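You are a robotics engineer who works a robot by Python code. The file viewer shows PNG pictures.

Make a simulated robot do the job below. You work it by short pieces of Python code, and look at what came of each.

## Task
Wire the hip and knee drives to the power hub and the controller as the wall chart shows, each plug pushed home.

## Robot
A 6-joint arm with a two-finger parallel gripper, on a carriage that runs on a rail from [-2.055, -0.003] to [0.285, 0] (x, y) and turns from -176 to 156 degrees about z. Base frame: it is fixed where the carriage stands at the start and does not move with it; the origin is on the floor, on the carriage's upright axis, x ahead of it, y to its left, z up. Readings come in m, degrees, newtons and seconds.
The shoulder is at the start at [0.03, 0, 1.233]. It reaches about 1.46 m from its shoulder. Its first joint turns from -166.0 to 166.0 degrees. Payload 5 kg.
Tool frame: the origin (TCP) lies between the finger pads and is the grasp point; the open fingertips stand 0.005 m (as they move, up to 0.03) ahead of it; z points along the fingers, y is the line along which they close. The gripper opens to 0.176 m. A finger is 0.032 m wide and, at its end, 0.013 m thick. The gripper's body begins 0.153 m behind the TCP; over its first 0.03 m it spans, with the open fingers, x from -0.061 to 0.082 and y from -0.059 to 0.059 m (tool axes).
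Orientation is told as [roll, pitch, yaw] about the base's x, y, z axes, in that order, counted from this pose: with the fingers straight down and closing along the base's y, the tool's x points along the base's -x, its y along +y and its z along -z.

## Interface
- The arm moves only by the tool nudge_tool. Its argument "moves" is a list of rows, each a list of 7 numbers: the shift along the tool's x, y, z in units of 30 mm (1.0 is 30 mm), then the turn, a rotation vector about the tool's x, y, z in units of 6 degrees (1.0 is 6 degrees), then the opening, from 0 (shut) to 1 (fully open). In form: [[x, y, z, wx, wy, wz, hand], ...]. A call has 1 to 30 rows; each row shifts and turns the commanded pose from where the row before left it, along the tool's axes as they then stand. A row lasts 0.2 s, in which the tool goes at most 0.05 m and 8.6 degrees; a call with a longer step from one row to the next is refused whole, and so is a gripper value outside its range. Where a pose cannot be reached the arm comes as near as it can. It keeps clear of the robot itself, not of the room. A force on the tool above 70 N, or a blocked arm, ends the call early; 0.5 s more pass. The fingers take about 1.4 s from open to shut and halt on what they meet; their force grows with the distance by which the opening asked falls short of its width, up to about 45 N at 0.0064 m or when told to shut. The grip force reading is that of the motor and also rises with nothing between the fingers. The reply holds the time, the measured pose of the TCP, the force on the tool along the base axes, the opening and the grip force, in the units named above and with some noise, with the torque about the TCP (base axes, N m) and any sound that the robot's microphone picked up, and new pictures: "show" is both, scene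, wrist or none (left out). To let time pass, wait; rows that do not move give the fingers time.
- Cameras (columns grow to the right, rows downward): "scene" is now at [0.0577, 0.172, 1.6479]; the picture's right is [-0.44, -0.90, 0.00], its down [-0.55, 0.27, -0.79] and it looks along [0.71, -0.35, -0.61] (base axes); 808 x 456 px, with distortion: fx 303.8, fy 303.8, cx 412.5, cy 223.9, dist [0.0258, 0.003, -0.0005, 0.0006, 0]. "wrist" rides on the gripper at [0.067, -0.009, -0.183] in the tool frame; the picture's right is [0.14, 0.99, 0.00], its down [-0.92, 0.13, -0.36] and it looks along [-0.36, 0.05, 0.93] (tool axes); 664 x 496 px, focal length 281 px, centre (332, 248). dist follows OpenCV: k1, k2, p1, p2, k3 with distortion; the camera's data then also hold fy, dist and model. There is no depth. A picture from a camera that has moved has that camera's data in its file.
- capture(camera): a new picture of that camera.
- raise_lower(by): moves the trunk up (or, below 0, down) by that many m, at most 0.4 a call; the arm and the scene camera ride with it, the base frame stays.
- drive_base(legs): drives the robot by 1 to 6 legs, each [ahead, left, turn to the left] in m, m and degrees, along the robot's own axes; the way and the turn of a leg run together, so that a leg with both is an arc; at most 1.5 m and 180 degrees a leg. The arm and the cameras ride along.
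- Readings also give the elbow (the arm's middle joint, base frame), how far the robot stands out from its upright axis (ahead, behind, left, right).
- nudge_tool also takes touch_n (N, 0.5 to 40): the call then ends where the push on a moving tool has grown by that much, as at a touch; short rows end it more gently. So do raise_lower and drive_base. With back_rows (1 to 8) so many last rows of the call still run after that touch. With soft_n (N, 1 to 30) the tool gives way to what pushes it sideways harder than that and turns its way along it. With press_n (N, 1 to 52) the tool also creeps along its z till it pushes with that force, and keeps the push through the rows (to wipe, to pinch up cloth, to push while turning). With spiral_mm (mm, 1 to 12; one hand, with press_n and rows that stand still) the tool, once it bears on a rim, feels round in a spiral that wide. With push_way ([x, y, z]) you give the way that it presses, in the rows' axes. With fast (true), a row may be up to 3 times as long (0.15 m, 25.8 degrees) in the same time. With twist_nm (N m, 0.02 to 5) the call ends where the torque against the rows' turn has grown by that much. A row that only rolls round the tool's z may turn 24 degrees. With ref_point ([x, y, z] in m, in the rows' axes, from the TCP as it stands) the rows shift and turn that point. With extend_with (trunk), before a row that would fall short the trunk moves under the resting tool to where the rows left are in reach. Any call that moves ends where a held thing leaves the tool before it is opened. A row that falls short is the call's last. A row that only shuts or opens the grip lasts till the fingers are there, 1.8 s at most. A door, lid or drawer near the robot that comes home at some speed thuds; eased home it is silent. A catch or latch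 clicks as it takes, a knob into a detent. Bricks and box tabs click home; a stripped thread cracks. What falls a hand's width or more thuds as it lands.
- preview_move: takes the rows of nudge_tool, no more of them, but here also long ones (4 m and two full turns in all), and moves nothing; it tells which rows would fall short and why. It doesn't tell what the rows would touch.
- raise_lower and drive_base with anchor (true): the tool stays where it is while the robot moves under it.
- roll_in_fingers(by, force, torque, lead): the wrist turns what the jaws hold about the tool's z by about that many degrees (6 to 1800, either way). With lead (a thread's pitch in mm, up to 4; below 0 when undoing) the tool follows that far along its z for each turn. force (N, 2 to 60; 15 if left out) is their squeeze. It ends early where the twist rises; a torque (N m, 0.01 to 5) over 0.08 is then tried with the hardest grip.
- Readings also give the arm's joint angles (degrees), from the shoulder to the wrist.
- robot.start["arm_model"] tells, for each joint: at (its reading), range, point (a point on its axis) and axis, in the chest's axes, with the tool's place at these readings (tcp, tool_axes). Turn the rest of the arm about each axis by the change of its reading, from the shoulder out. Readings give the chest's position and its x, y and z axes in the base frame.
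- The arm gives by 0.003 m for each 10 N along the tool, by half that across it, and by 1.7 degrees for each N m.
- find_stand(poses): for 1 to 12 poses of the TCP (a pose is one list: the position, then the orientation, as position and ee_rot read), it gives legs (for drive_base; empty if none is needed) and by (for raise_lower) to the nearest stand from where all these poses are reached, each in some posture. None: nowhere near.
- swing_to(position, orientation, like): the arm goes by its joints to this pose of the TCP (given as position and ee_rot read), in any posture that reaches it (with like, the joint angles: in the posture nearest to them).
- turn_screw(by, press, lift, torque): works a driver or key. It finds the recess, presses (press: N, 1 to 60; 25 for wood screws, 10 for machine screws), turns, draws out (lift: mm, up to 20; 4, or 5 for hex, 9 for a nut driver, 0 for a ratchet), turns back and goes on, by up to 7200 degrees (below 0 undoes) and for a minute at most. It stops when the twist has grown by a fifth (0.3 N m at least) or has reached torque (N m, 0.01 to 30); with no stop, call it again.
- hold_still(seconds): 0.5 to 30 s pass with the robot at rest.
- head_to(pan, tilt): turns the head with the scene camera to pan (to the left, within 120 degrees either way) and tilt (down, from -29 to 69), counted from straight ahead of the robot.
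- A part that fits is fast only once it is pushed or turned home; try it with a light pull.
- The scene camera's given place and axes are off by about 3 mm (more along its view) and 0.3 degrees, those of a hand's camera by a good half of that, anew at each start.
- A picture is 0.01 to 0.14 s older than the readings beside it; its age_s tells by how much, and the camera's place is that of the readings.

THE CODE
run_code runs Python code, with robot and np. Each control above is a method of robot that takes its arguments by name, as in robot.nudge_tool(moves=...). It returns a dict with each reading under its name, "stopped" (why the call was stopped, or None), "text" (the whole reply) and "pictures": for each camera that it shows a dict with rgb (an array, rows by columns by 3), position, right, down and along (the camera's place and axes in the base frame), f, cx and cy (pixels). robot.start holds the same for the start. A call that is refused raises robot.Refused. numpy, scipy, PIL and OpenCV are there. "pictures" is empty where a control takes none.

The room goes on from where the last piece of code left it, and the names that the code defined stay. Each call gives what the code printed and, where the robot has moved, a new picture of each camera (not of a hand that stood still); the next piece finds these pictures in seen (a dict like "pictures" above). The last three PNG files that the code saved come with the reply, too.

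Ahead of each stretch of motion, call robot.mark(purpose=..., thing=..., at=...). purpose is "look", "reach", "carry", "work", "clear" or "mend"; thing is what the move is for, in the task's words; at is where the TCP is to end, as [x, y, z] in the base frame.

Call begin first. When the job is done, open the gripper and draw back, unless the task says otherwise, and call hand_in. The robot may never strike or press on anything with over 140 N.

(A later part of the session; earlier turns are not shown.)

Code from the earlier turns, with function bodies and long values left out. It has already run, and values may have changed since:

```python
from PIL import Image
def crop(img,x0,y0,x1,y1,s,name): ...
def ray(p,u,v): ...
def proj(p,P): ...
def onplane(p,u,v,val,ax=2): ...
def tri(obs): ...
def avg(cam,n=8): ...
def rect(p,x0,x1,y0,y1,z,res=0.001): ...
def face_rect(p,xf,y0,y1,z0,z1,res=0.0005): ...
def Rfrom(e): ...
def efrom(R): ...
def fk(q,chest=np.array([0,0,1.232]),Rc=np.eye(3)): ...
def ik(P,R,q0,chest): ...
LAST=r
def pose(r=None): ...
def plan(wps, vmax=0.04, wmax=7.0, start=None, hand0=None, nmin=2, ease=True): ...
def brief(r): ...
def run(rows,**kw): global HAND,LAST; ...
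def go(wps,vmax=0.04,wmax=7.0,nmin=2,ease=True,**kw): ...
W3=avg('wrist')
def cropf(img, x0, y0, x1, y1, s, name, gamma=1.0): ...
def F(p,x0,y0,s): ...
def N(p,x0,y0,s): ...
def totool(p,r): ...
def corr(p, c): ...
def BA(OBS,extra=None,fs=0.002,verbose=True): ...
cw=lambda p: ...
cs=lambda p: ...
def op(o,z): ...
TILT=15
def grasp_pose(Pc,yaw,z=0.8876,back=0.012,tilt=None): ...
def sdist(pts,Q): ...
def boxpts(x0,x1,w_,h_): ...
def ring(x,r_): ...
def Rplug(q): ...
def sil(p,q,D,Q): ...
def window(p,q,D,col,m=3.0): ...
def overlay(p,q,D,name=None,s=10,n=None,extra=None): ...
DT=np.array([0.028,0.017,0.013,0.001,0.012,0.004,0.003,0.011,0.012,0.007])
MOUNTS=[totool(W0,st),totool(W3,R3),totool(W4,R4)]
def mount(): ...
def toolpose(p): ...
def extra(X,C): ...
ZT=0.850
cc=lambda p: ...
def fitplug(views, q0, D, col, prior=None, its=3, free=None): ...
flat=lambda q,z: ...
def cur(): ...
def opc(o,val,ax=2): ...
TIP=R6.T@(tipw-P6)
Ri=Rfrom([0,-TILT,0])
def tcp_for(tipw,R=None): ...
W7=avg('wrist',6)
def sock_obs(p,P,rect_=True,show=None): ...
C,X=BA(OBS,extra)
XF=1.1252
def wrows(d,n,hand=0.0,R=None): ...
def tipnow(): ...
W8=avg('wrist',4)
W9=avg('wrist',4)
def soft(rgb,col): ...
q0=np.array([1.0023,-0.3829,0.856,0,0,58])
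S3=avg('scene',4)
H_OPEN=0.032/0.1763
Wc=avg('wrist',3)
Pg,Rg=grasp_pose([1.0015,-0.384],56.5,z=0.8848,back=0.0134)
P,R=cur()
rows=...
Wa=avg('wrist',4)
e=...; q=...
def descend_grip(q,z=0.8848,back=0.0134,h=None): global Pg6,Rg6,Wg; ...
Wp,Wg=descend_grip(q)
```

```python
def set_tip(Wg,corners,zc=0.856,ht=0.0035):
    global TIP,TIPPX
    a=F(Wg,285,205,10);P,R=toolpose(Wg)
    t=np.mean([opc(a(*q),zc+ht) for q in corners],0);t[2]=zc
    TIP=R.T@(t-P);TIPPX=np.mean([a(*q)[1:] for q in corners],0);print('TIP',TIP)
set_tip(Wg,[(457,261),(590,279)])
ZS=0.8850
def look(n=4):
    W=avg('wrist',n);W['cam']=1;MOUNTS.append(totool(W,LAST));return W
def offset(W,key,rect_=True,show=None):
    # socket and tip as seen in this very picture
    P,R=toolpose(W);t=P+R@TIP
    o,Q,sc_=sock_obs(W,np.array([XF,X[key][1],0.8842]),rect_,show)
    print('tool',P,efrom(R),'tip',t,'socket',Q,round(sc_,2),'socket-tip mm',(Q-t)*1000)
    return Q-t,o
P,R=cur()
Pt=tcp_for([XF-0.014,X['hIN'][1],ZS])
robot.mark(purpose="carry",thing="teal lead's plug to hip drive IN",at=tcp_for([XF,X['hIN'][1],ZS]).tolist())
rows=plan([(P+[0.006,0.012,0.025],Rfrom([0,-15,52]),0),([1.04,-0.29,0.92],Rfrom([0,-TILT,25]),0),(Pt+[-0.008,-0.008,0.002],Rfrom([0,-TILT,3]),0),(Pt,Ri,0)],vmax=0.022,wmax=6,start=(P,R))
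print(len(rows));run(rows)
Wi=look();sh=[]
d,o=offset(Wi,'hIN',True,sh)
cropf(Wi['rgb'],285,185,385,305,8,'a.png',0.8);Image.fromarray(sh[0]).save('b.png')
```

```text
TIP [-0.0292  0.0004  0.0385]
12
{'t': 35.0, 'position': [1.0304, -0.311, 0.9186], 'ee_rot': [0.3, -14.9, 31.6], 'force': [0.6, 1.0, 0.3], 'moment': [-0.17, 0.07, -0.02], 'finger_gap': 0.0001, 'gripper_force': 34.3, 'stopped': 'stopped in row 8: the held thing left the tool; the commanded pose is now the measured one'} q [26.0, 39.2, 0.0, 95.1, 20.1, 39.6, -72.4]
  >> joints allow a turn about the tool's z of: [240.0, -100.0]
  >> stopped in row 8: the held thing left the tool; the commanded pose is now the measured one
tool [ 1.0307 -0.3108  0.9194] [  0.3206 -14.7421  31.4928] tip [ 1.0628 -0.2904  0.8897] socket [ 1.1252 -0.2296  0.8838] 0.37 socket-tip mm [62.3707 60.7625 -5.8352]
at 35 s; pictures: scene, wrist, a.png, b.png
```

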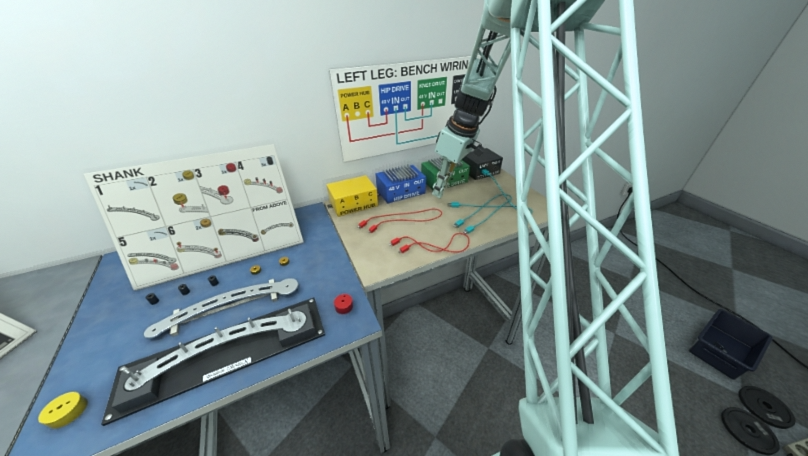

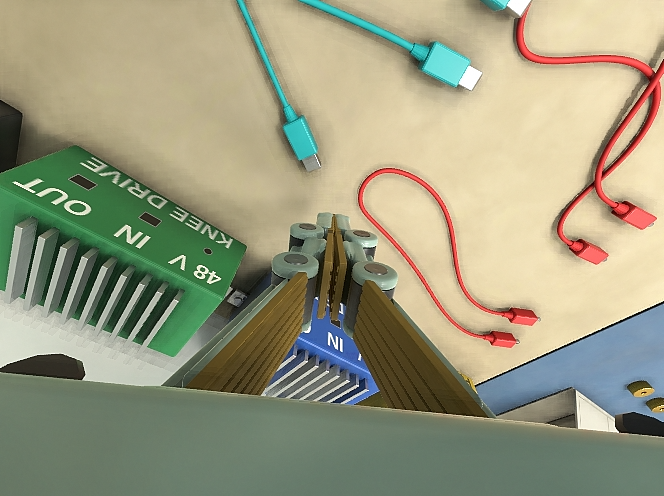

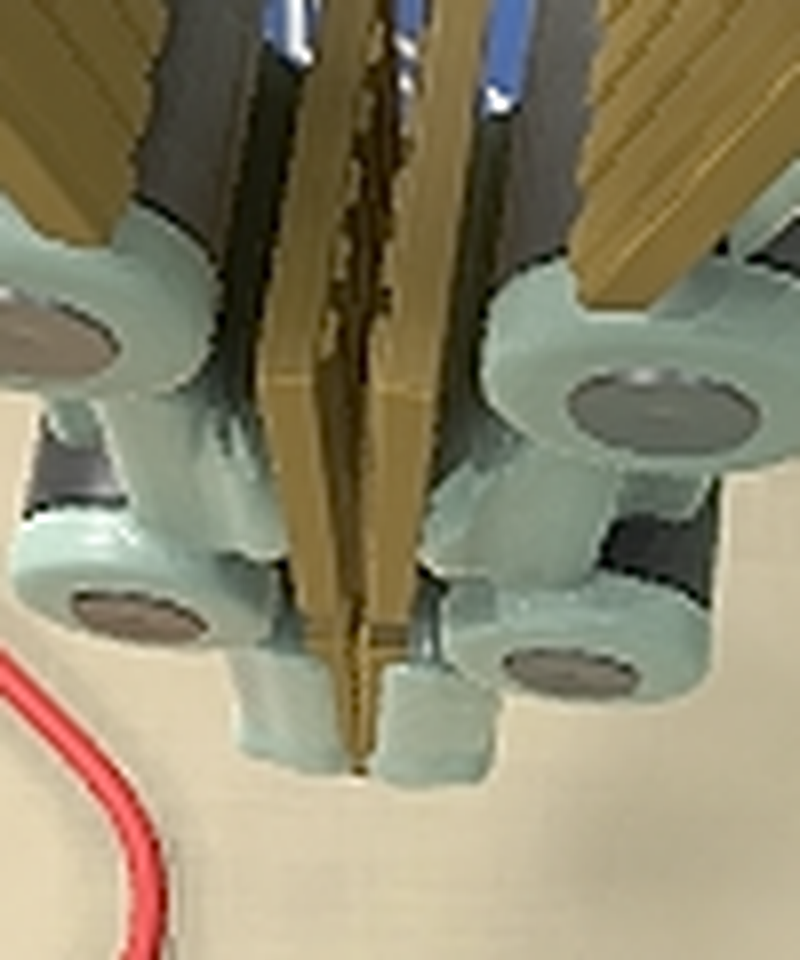

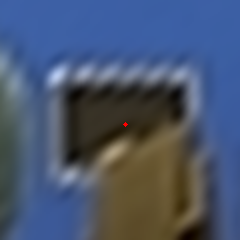

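```python
print(LAST['text'])
S4=avg('scene',8);S4['cam']=0
crop(S4['rgb'],430,150,560,255,9,'a.png')
Image.fromarray(rect(cc(S4),0.75,1.2,-0.75,0.1,ZT+.003,0.0007)).save('b.png')
crop(Wi['rgb'],260,90,350,190,9,'c.png')
```

```text
t: 35.0
position: [1.0304, -0.311, 0.9186]
ee_rot: [0.3, -14.9, 31.6]
force: [0.6, 1.0, 0.3]
moment: [-0.17, 0.07, -0.02]
finger_gap: 0.0001
gripper_force: 34.3
joint angles: [26.0, 39.2, 0.0, 95.1, 20.1, 39.6, -72.4]
elbow: [0.6301, -0.196, 1.5356]
joints allow a turn about the tool's z of: [240.0, -100.0]
trunk travel left (down, up): [-0.03, 0.32]
robot x, y, heading: [0.2005, 0.0009, -0.0]
stands out: [0.862, 2.484, 0.359, 0.428]
chest position: [0.1974, 0.0009, 1.063]
chest axes: [[1.0, 0.0005, 0.0], [-0.0005, 1.0, -0.0001], [0.0, 0.0001, 1.0]]
head pan, tilt: [-26.1, 37.6]
stopped in row 8: the held thing left the tool; the commanded pose is now the measured one
at 35 s; pictures: a.png, b.png, c.png
```

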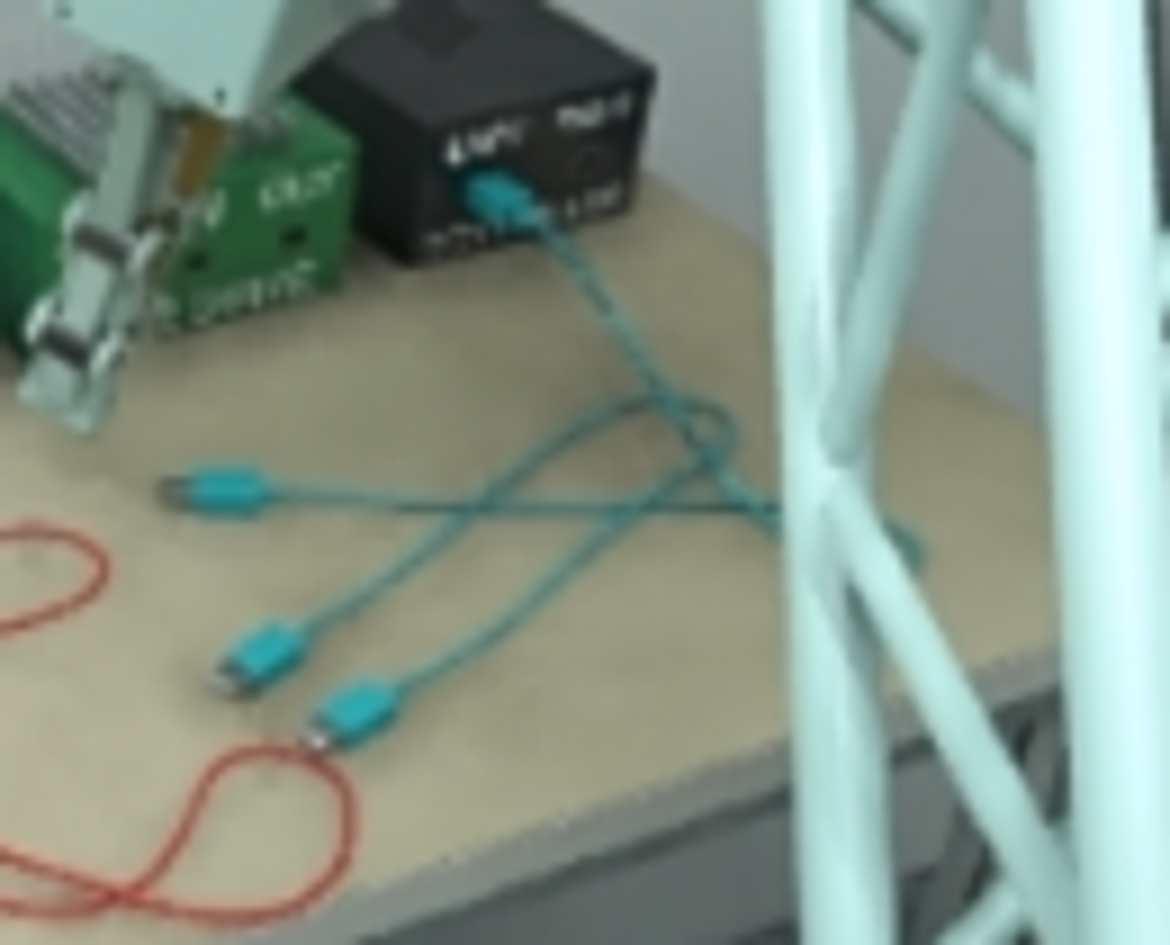

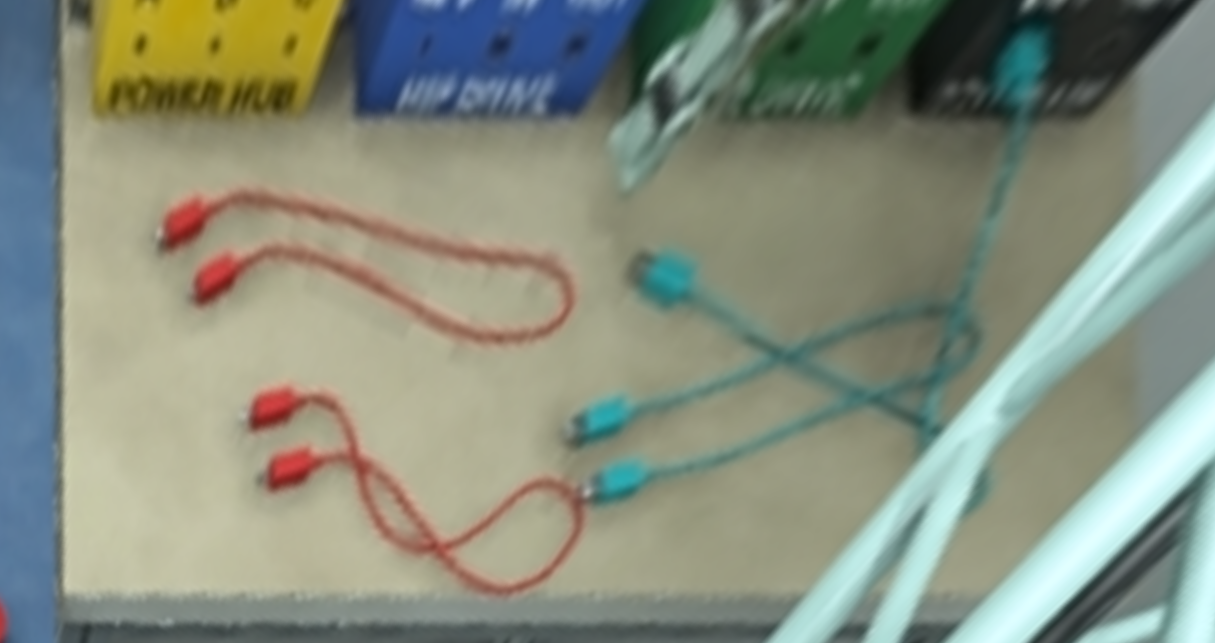

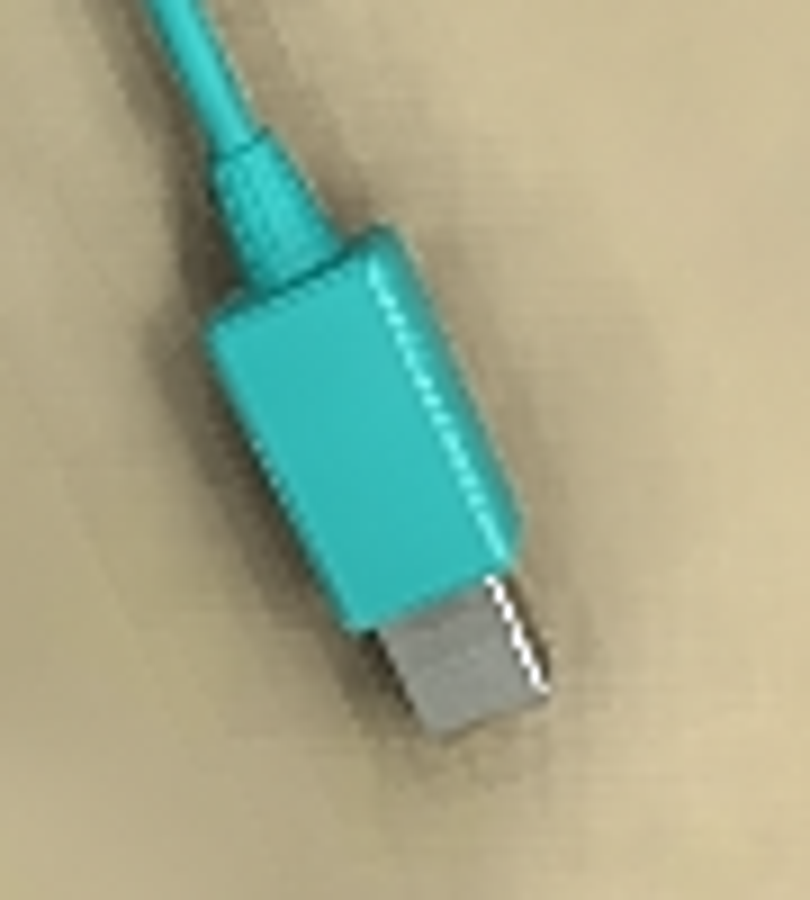

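```python
c=N(Wi,260,90,9)
for z in (0.862,0.867):
    Q=[opc(c(*q),z) for q in [(205,335),(378,258),(508,565),(348,630)]]
    print(z,'top w',np.linalg.norm(Q[0]-Q[1]),np.linalg.norm(Q[2]-Q[3]),'len',np.linalg.norm(Q[0]-Q[3]),np.linalg.norm(Q[1]-Q[2]),np.mean(Q,0))
    Q=[opc(c(*q),z-.002) for q in [(378,630),(492,580),(545,692),(432,738)]]
    print(z,'tip w',np.linalg.norm(Q[0]-Q[1]),np.linalg.norm(Q[2]-Q[3]),'len',np.linalg.norm(Q[0]-Q[3]))
ims=[]
for roll,z in((0,0.856),(90,0.8585)):
    q0=np.array([1.005,-0.368,z,roll,0,66])
    q,e=fitplug([cc(Wi)],q0,DT,'t',(q0,np.array([1,1,0.00002,0.05,0.05,100])),its=4);print(q,e);ims.append(overlay(cc(Wi),q,DT))
q0=np.array([0.905,-0.32,0.856,0,0,108])
q,e=fitplug([cc(Wi)],q0,DT,'t',(q0,np.array([1,1,0.00002,0.05,0.05,100])),its=4);print(q,e);ims.append(overlay(cc(Wi),q,DT))
Image.fromarray(np.hstack(ims)).save('a.png')
```

```text
0.862 top w 0.015613637777078625 0.015202133377830516 len 0.026023335733772527 0.026036113300209933 [ 1.0028 -0.3648  0.862 ]
0.862 tip w 0.01108483161999577 0.011128608008258739 len 0.010603779687515455
0.867 top w 0.015254057717572501 0.01485203021144046 len 0.025424021676068415 0.02543650497680282 [ 1.0013 -0.3651  0.867 ]
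0.867 tip w 0.010831879562089116 0.010874656988177531 len 0.010361805069812902
[ 1.0033 -0.3644  0.856   0.046   0.022  61.793 ] 0.24259217889112858
[  1.0023  -0.3648   0.8585 107.6378   0.008   61.7816] 2.682311643071028
[  0.9044  -0.3182   0.856   -1.8373   0.0069 106.5676] 0.34565713374954077
at 35 s; pictures: a.png
```

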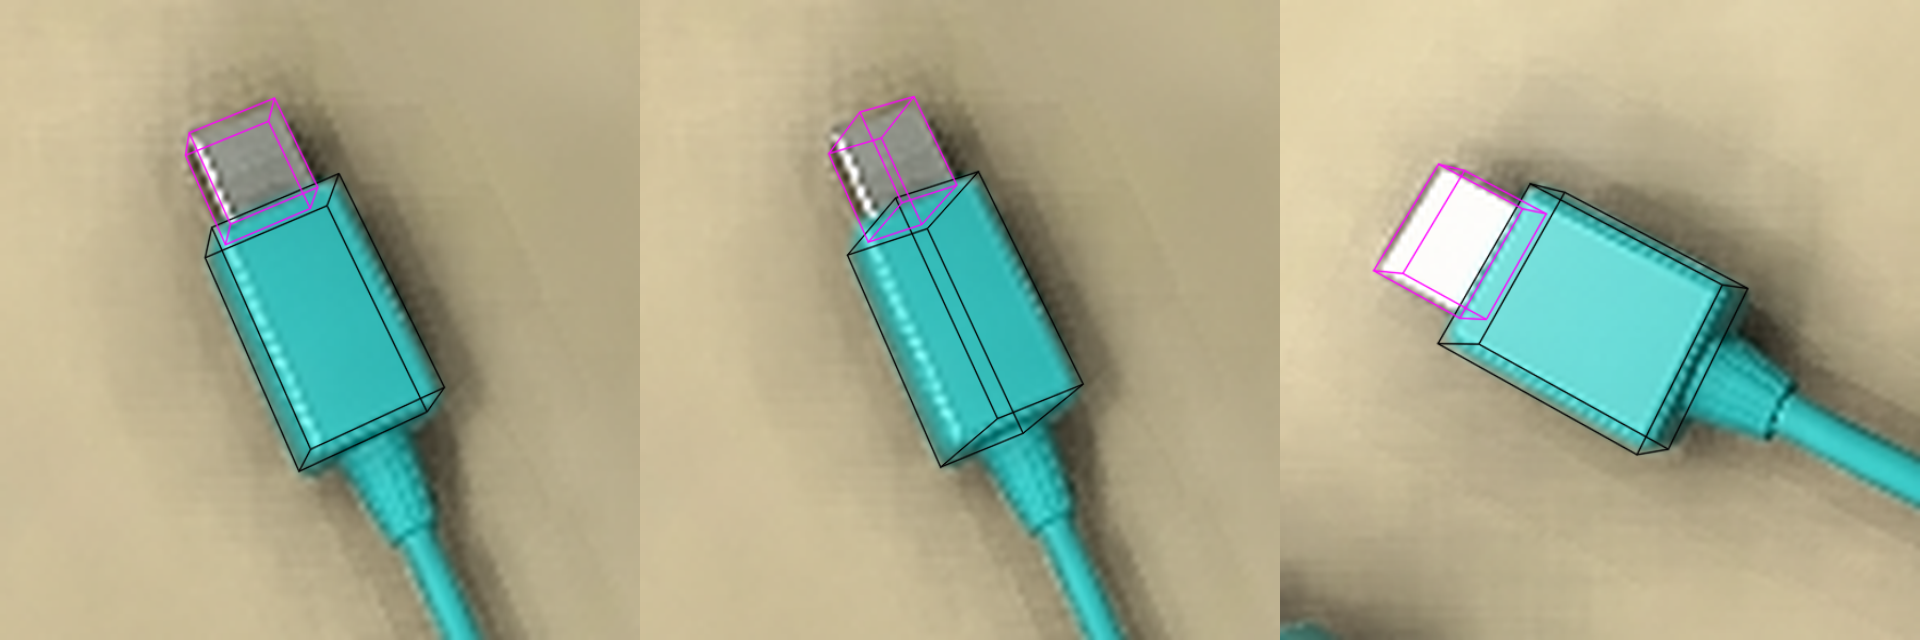

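```python
TILT=10;Ri=Rfrom([0,-TILT,0]);BACK=0.0115
def flatfit(W,q0,D=None,col='t',z=0.856):
    D=DT if D is None else D
    q0=np.array([q0[0],q0[1],z,0,0,q0[-1]])
    q,e=fitplug([cc(W)],q0,D,col,(q0,np.array([1,1,0.00002,0.02,0.02,100])),its=4);print('plug',q,round(e,3));return q
Pg,Rg=grasp_pose([1.0033,-0.3644],61.8,z=0.8823,back=BACK)
robot.mark(purpose="mend",thing="teal lead's second plug, which slipped",at=Pg.tolist())
run(plan([(Pg+[0,0,0.03],Rg,H_OPEN)],vmax=0.025,start=cur()))
Wa=look()
q=flatfit(Wa,[1.0033,-0.3644,61.8])
Pg,Rg=grasp_pose(q,q[5],z=0.8823,back=BACK)
st_=cur()
rows=plan([(Pg+[0,0,0.005],Rg,H_OPEN)],vmax=0.008,start=st_,ease=False)+wrows([0,0,-0.011],7,H_OPEN,Rg)
run(rows,touch_n=3)
Wp=look();print(toolpose(Wp)[0],efrom(toolpose(Wp)[1]))
cropf(Wp['rgb'],275,205,395,305,8,'a.png')
```

```text
{'t': 37.2, 'position': [0.997, -0.3748, 0.9101], 'ee_rot': [0.1, -10.1, 61.5], 'force': [-0.6, -0.7, 0.2], 'moment': [-0.02, 0.0, -0.01], 'finger_gap': 0.0323, 'gripper_force': 0.0, 'stopped': None} q [30.0, 42.3, 0.0, 88.6, 13.2, 50.2, -100.0]
  >> joints allow a turn about the tool's z of: [270.0, -70.0]
plug [ 1.003  -0.3627  0.856  -0.007  -0.0012 61.1948] 0.17
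{'t': 39.8, 'position': [0.9978, -0.374, 0.8818], 'ee_rot': [0.1, -10.1, 61.5], 'force': [0.3, -0.9, -0.2], 'moment': [0.01, 0.0, 0.01], 'finger_gap': 0.0323, 'gripper_force': 0.0, 'stopped': "stopped in row 10: the force on the tool changed by as much as was asked; the commanded pose now lies on the row's line, as far along as the tool got"} q [29.8, 43.9, 0.0, 89.5, 13.7, 47.8, -100.5]
  >> joints allow a turn about the tool's z of: [270.0, -70.0]
  >> stopped in row 10: the force on the tool changed by as much as was asked; the commanded pose now lies on the row's line, as far along as the tool got
[ 0.9986 -0.3718  0.8807] [  0.0376 -10.0946  61.4905]
at 40 s; pictures: scene, wrist, a.png
```

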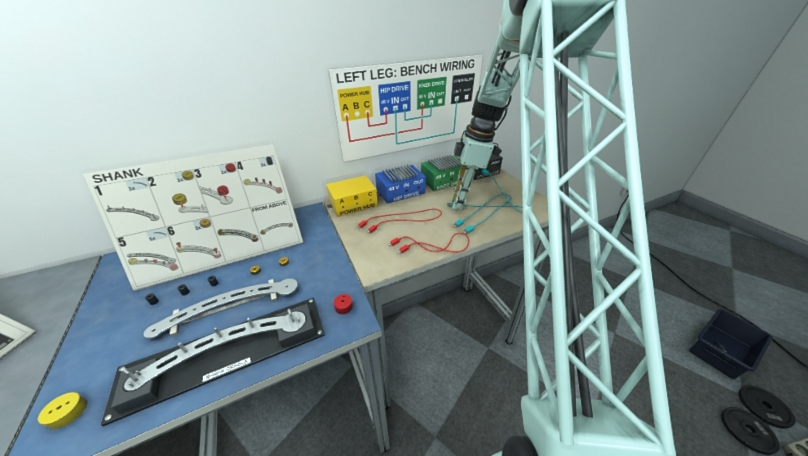

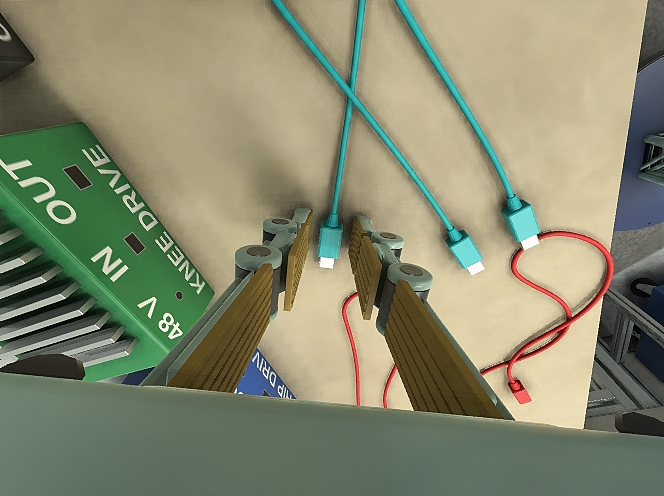

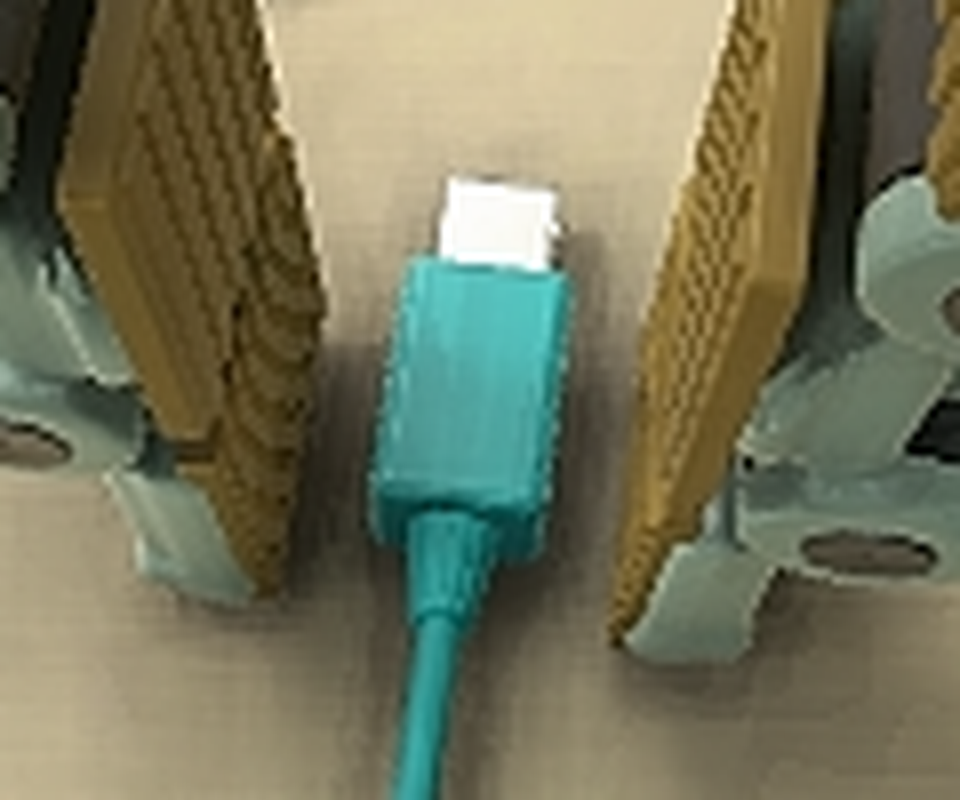

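```python
run(wrows([0,0,0.0004],1,H_OPEN,Rg)+[[0,0,0,0,0,0,0.0]])
Wg=look();P,R=toolpose(Wg);print(P,efrom(R))
cropf(Wg['rgb'],285,205,385,305,7,'a.png')
Pg_=(P+np.array(LAST['position']))/2
robot.mark(purpose="carry",thing="teal lead's plug to hip drive IN",at=[1.088,-0.229,0.912])
run(plan([(P+[0.004,0.008,0.014],Rfrom([0,-TILT,60]),0),([1.02,-0.335,0.91],Rfrom([0,-TILT,48]),0)],vmax=0.008,wmax=3,start=(P,R),ease=False),touch_n=5)
Wm=look()
cropf(Wm['rgb'],285,205,385,305,7,'b.png')
```

```text
{'t': 40.6, 'position': [0.9978, -0.374, 0.8818], 'ee_rot': [-0.4, -10.1, 61.5], 'force': [-0.4, -0.4, -0.5], 'moment': [0.01, 0.02, 0.01], 'finger_gap': 0.0167, 'gripper_force': 44.4, 'stopped': None} q [29.8, 43.7, 0.0, 89.9, 13.9, 47.1, -100.8]
  >> joints allow a turn about the tool's z of: [270.0, -70.0]
[ 0.9971 -0.3738  0.881 ] [ -0.334  -10.1701  61.5748]
{'t': 43.4, 'position': [1.021, -0.3354, 0.9116], 'ee_rot': [0.2, -10.0, 47.9], 'force': [0.3, 0.5, -0.4], 'moment': [0.03, -0.01, 0.01], 'finger_gap': 0.0167, 'gripper_force': 44.7, 'stopped': None} q [26.7, 41.6, 0.0, 90.2, 13.5, 46.6, -83.8]
  >> joints allow a turn about the tool's z of: [250.0, -90.0]
at 43 s; pictures: scene, wrist, a.png, b.png
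```

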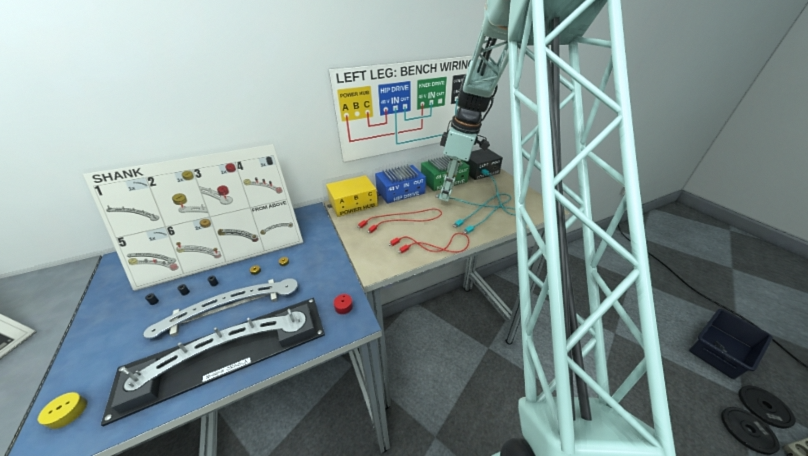

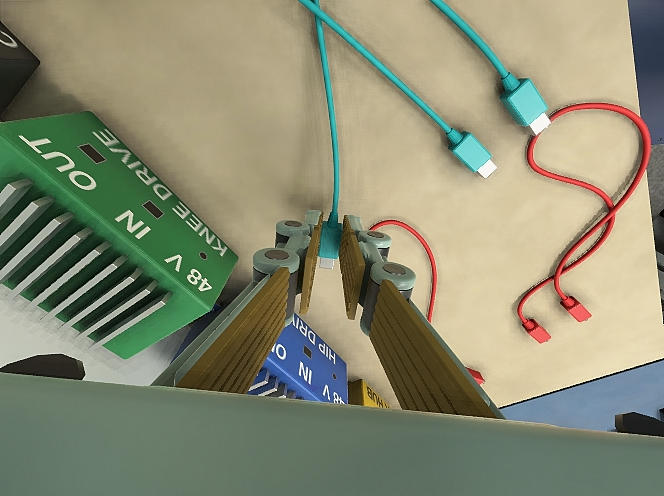

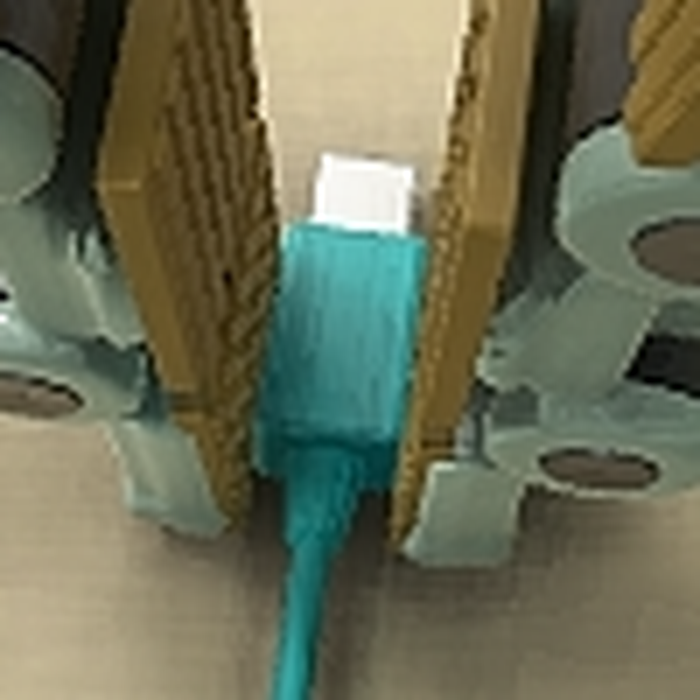

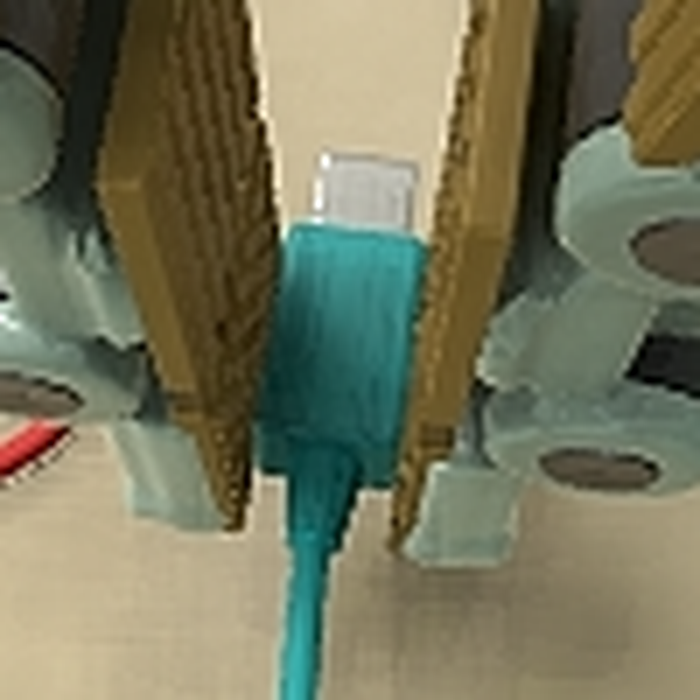

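```python
def set_tip(Wg,corners,dz=0.0254,ht=0.0035,s_=10):
    # dz: TCP height above the plug's axis at the grasp
    global TIP
    a=F(Wg,285,205,s_);P,R=toolpose(Wg);zc=P[2]-dz
    t=np.mean([opc(a(*q),zc+ht) for q in corners],0);t[2]=zc
    TIP=R.T@(t-P);print('TIP',TIP)
set_tip(Wg,[(322,153),(418,167)],s_=7)
P,R=cur()
Pt=tcp_for([XF-0.014,X['hIN'][1],ZS])
rows=plan([([1.048,-0.28,0.912],Rfrom([0,-TILT,25]),0),(Pt+[-0.006,-0.008,0.001],Rfrom([0,-TILT,3]),0),(Pt,Ri,0)],vmax=0.01,wmax=4,start=(P,R),ease=False)
print(len(rows));run(rows,touch_n=5)
Wi=look();sh=[]
d,o=offset(Wi,'hIN',True,sh)
cropf(Wi['rgb'],285,185,385,305,8,'a.png',0.8);Image.fromarray(sh[0]).save('b.png')
```

```text
TIP [-0.0304  0.0004  0.0313]
13
{'t': 48.6, 'position': [1.0753, -0.2298, 0.9096], 'ee_rot': [-0.4, -9.8, 0.0], 'force': [-0.8, -0.5, -0.9], 'moment': [-0.01, -0.02, 0.0], 'finger_gap': 0.0173, 'gripper_force': 45.2, 'stopped': None} q [16.1, 40.1, 0.0, 93.9, 4.0, 36.5, -19.1]
  >> joints allow a turn about the tool's z of: [190.0, -150.0]
tool [ 1.077  -0.2297  0.9097] [-0.4303 -9.8755  0.0694] tip [ 1.1123 -0.2294  0.8841] socket [ 1.1252 -0.2277  0.8862] 0.94 socket-tip mm [12.8887  1.7367  2.0397]
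at 49 s; pictures: scene, wrist, a.png, b.png
```

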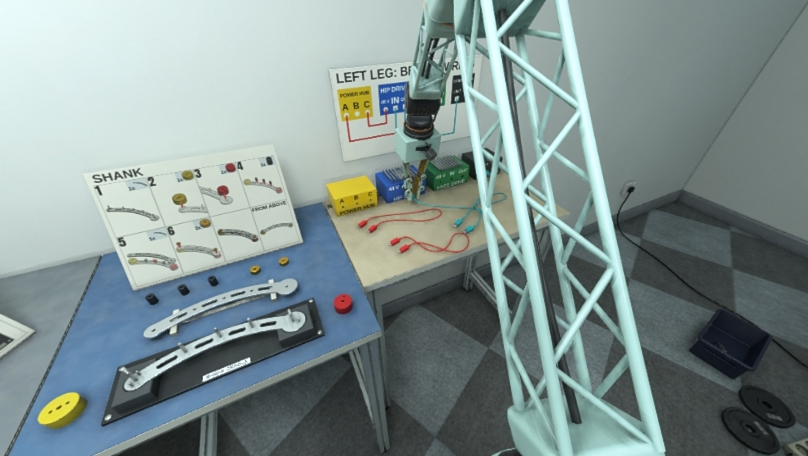

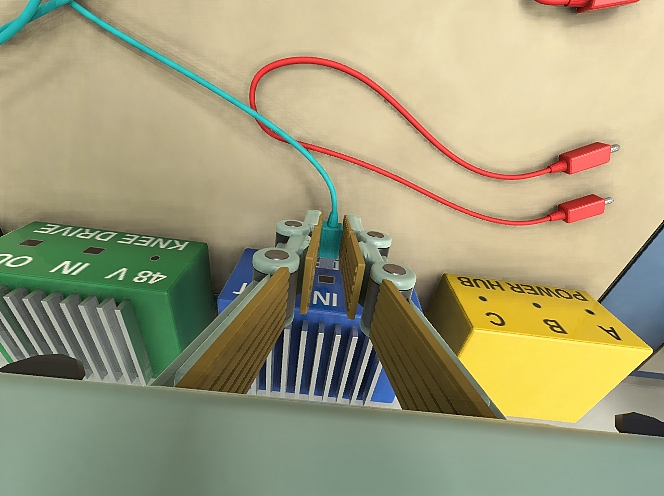

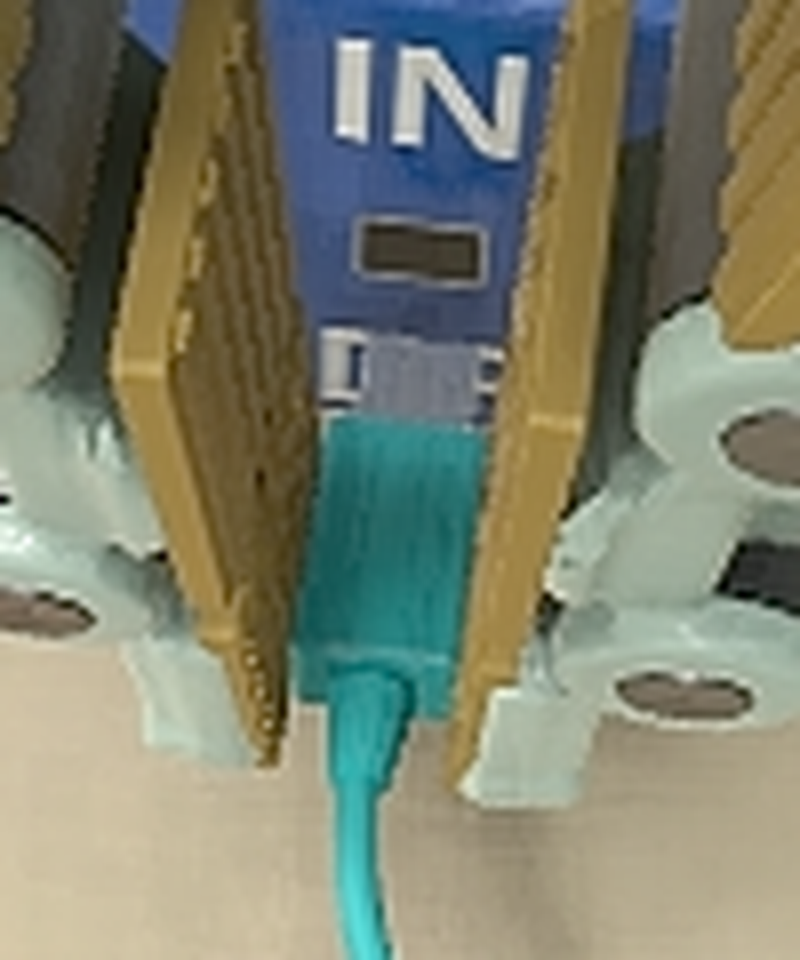

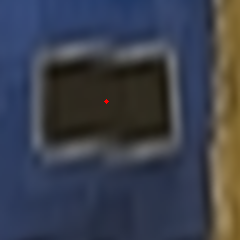

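```python
sh=[]
for k,P_ in [('k48',X['k48']),('kIN',X['kIN']),('kOUT',X['kOUT']),('pC',[XF,-0.085,0.885]),('pB',[XF,-0.035,0.885]),('pA',[XF,0.015,0.885])]:
    o,Q,sc_=sock_obs(Wi,np.array(P_),k in('kIN','kOUT'),sh);print(k,Q,round(sc_,2))
Image.fromarray(np.hstack(sh)).save('b.png')
P,R=toolpose(Wi)
robot.mark(purpose="work",thing="teal lead's plug into hip drive IN",at=tcp_for([XF+0.011,-0.229,ZS]).tolist())
rows=wrows([0.008,0.0016,0.001],2,R=R)+wrows([0.020,0,0],10,R=R)
run(rows,touch_n=8)
print(tipnow())
Wj=look()
cropf(Wj['rgb'],300,200,370,290,10,'a.png',0.7)
```

```text
k48 [ 1.1254 -0.3724  0.8853] 0.86
kIN [ 1.1253 -0.4223  0.8853] 0.92
kOUT [ 1.1252 -0.4721  0.8853] 0.9
pC [ 1.1252 -0.0891  0.8865] 0.98
pB [ 1.1252 -0.0334  0.8816] -0.02
pA [1.1252 0.0163 0.8835] 0.03
{'t': 50.5, 'position': [1.0892, -0.2284, 0.9111], 'ee_rot': [-0.4, -10.0, 0.1], 'force': [-0.7, 0.4, 1.5], 'moment': [0.01, -0.01, 0.0], 'finger_gap': 0.0173, 'gripper_force': 44.6, 'stopped': "stopped in row 6: the force on the tool changed by as much as was asked; the commanded pose now lies on the row's line, as far along as the tool got"} q [15.8, 40.8, 0.0, 92.0, 3.9, 37.5, -18.7]
  >> joints allow a turn about the tool's z of: [190.0, -150.0]
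  >> stopped in row 6: the force on the tool changed by as much as was asked; the commanded pose now lies on the row's line, as far along as the tool got
[ 1.1242 -0.228   0.8856]
at 50 s; pictures: scene, wrist, b.png, a.png
```

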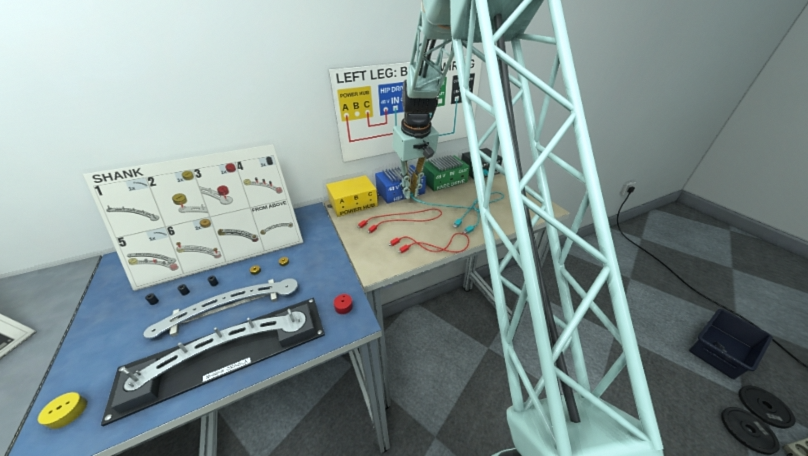

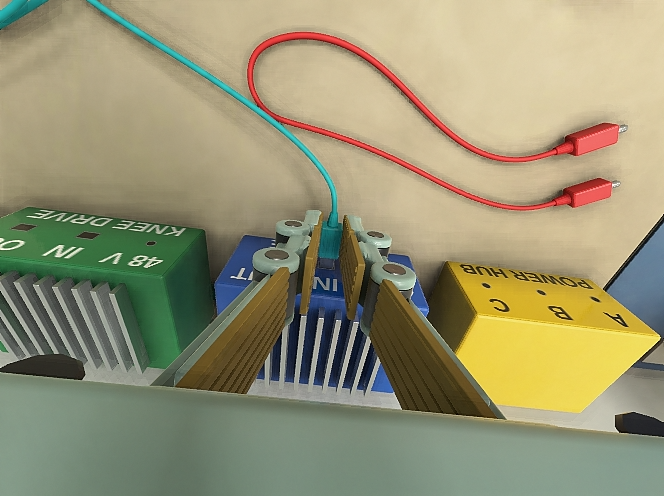

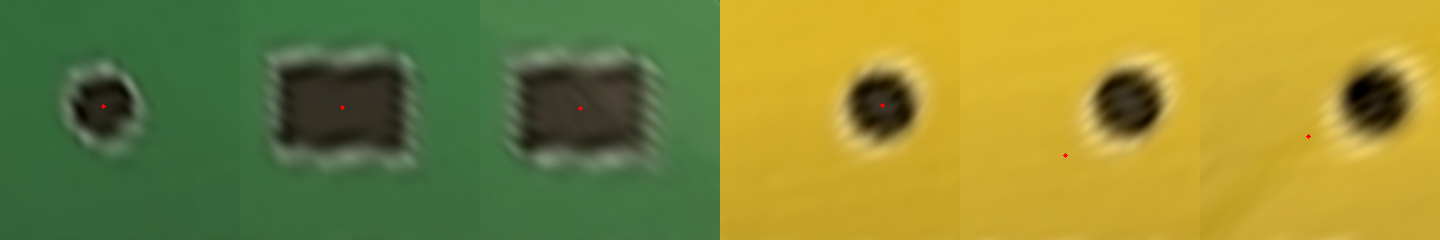

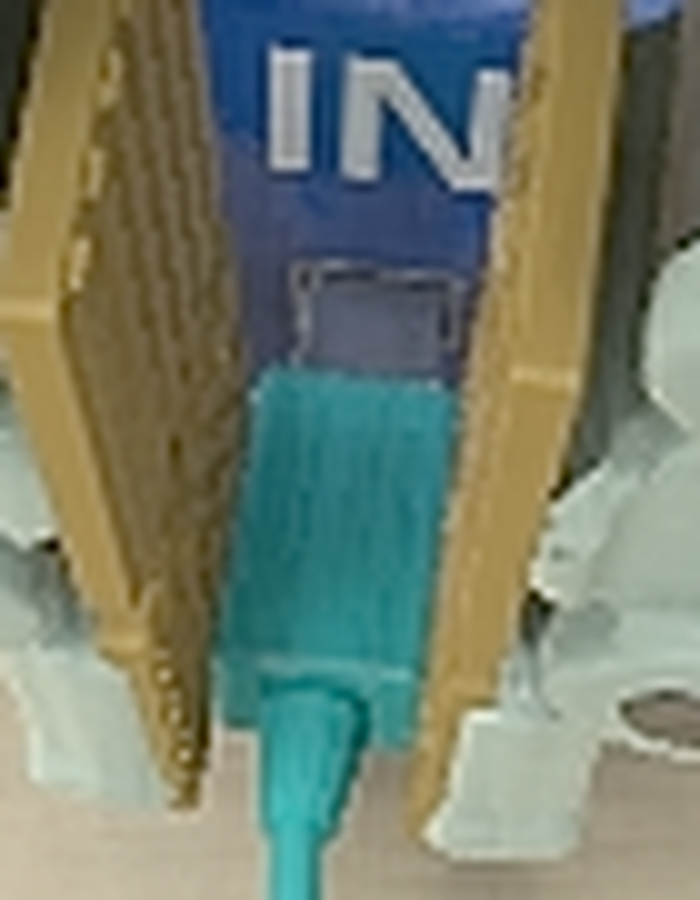

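```python
P,R=toolpose(Wj)
rows=wrows([-0.0003,0,0.0013],1,R=R)+wrows([0.015,0,0],10,R=R)
run(rows,touch_n=12)
print(tipnow())
Wj=look()
cropf(Wj['rgb'],300,200,370,290,10,'a.png',0.7)
```

```text
{'t': 53.0, 'position': [1.0983, -0.2273, 0.9108], 'ee_rot': [-0.3, -9.6, 0.0], 'force': [2.7, -0.6, -0.9], 'moment': [-0.02, -0.18, -0.03], 'finger_gap': 0.0169, 'gripper_force': 44.4, 'stopped': "stopped in row 10: the force on the tool changed by as much as was asked; the commanded pose now lies on the row's line, as far along as the tool got"} q [15.5, 41.5, 0.0, 90.3, 3.4, 38.9, -18.0]
  >> joints allow a turn about the tool's z of: [190.0, -150.0]
  >> stopped in row 10: the force on the tool changed by as much as was asked; the commanded pose now lies on the row's line, as far along as the tool got
[ 1.1318 -0.2289  0.886 ]
at 53 s; pictures: scene, wrist, a.png
```

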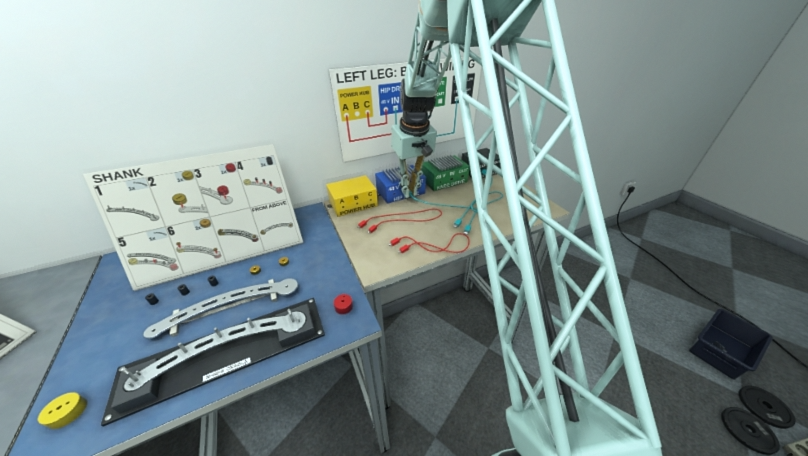

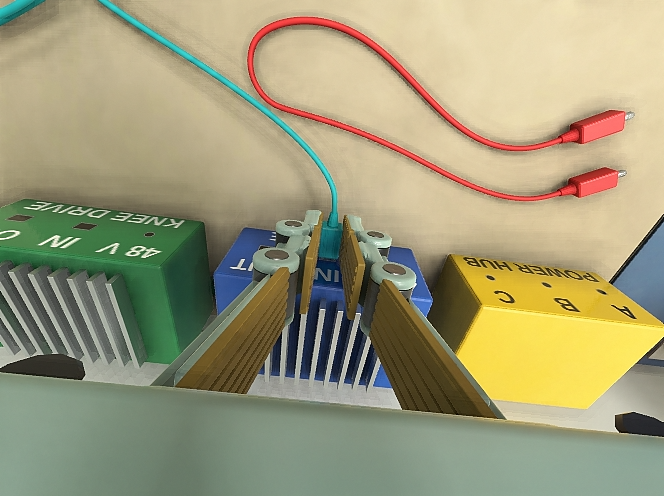

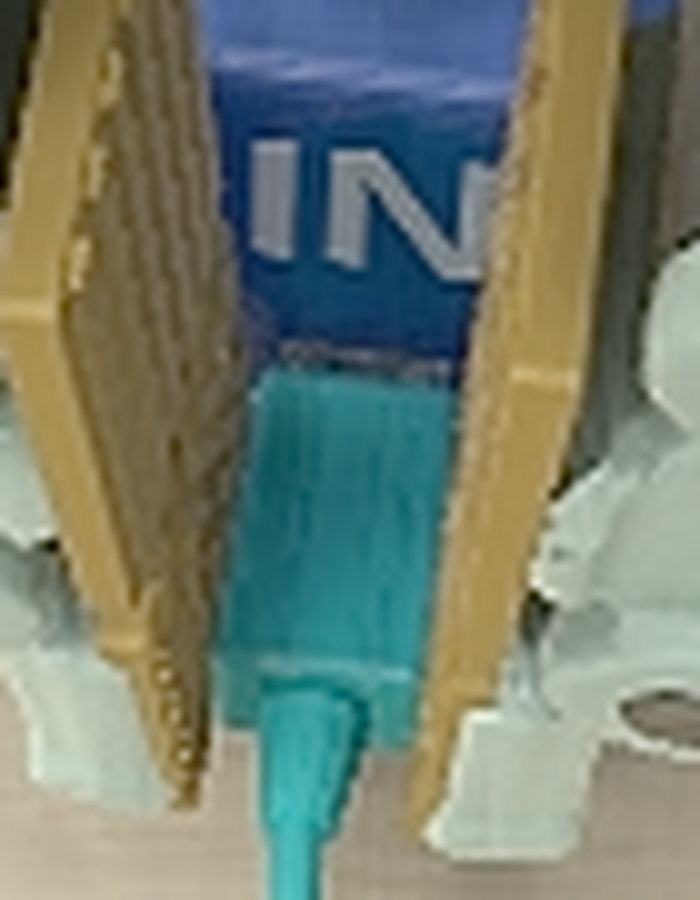

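```python
run(wrows([0.010,0,0],10,R=R),touch_n=26)
print(tipnow())
Wj=look()
cropf(Wj['rgb'],300,200,370,290,10,'a.png',0.7)
```

```text
{'t': 55.2, 'position': [1.1016, -0.2279, 0.9119], 'ee_rot': [-0.1, -9.2, -0.1], 'force': [-19.9, -1.1, 1.8], 'moment': [-0.01, 0.46, -0.01], 'finger_gap': 0.0169, 'gripper_force': 45.1, 'stopped': None} q [15.5, 42.0, 0.0, 89.3, 3.7, 40.0, -18.1]
  >> joints allow a turn about the tool's z of: [190.0, -150.0]
  >> heard: snap
[ 1.1355 -0.2284  0.8858]
at 55 s; pictures: scene, wrist, a.png
```

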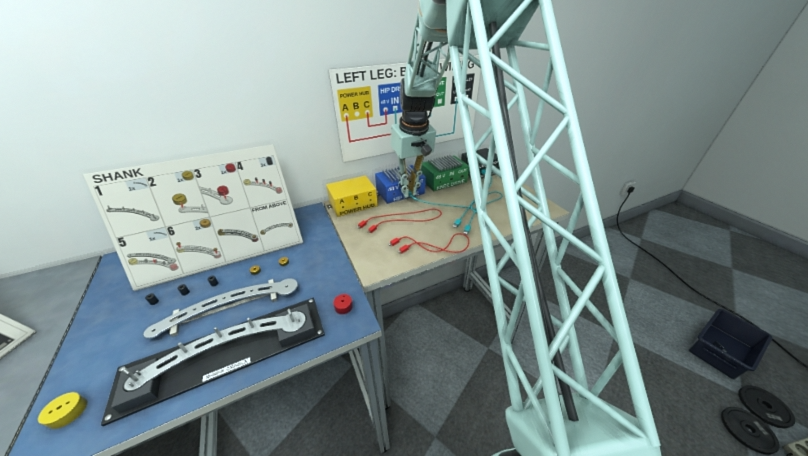

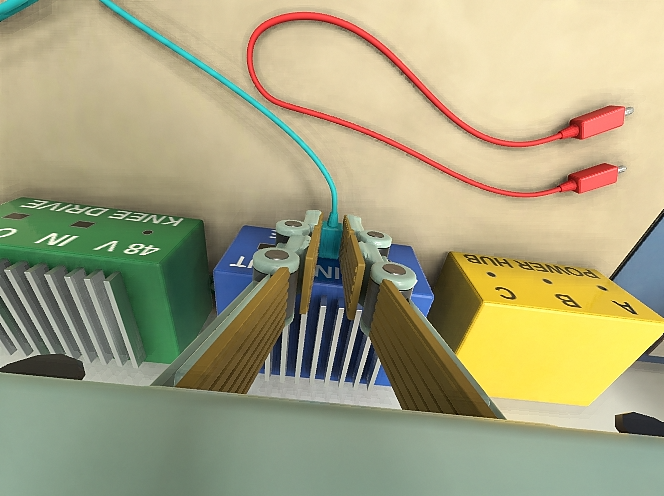

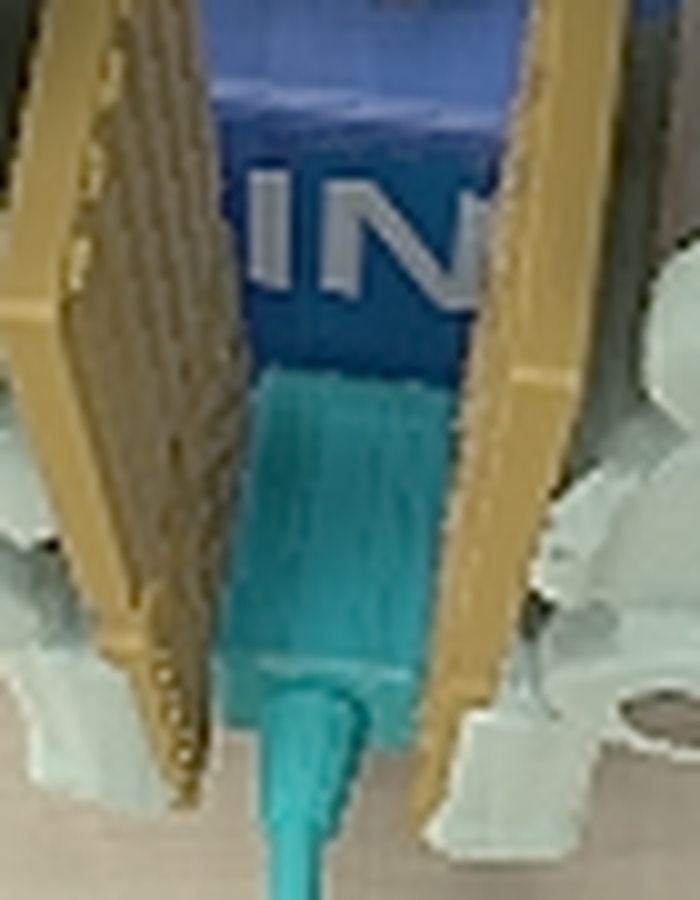

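```python
P,R=toolpose(Wj)
robot.mark(purpose="work",thing="teal lead's plug in hip drive IN: light pull",at=(P-[0.001,0,0]).tolist())
run(wrows([-0.007,0,0],4,R=R)+[[0,0,0,0,0,0,0]]*2)
print(tipnow())
S5=avg('scene',8);S5['cam']=0
crop(S5['rgb'],400,150,560,255,8,'a.png')
Image.fromarray(rect(cc(S5),0.75,1.2,-0.75,0.1,ZT+.003,0.0007)).save('b.png')
```

```text
{'t': 56.6, 'position': [1.1012, -0.2278, 0.9115], 'ee_rot': [-0.1, -9.9, -0.2], 'force': [-0.7, 1.0, -1.3], 'moment': [0.01, 0.1, 0.05], 'finger_gap': 0.0169, 'gripper_force': 44.0, 'stopped': None} q [15.6, 41.6, 0.0, 90.2, 4.1, 38.6, -18.6]
  >> mean force: [-0.81, -0.79, -0.88]
  >> joints allow a turn about the tool's z of: [190.0, -150.0]
[ 1.1354 -0.2281  0.8853]
at 57 s; pictures: scene, wrist, a.png, b.png
```

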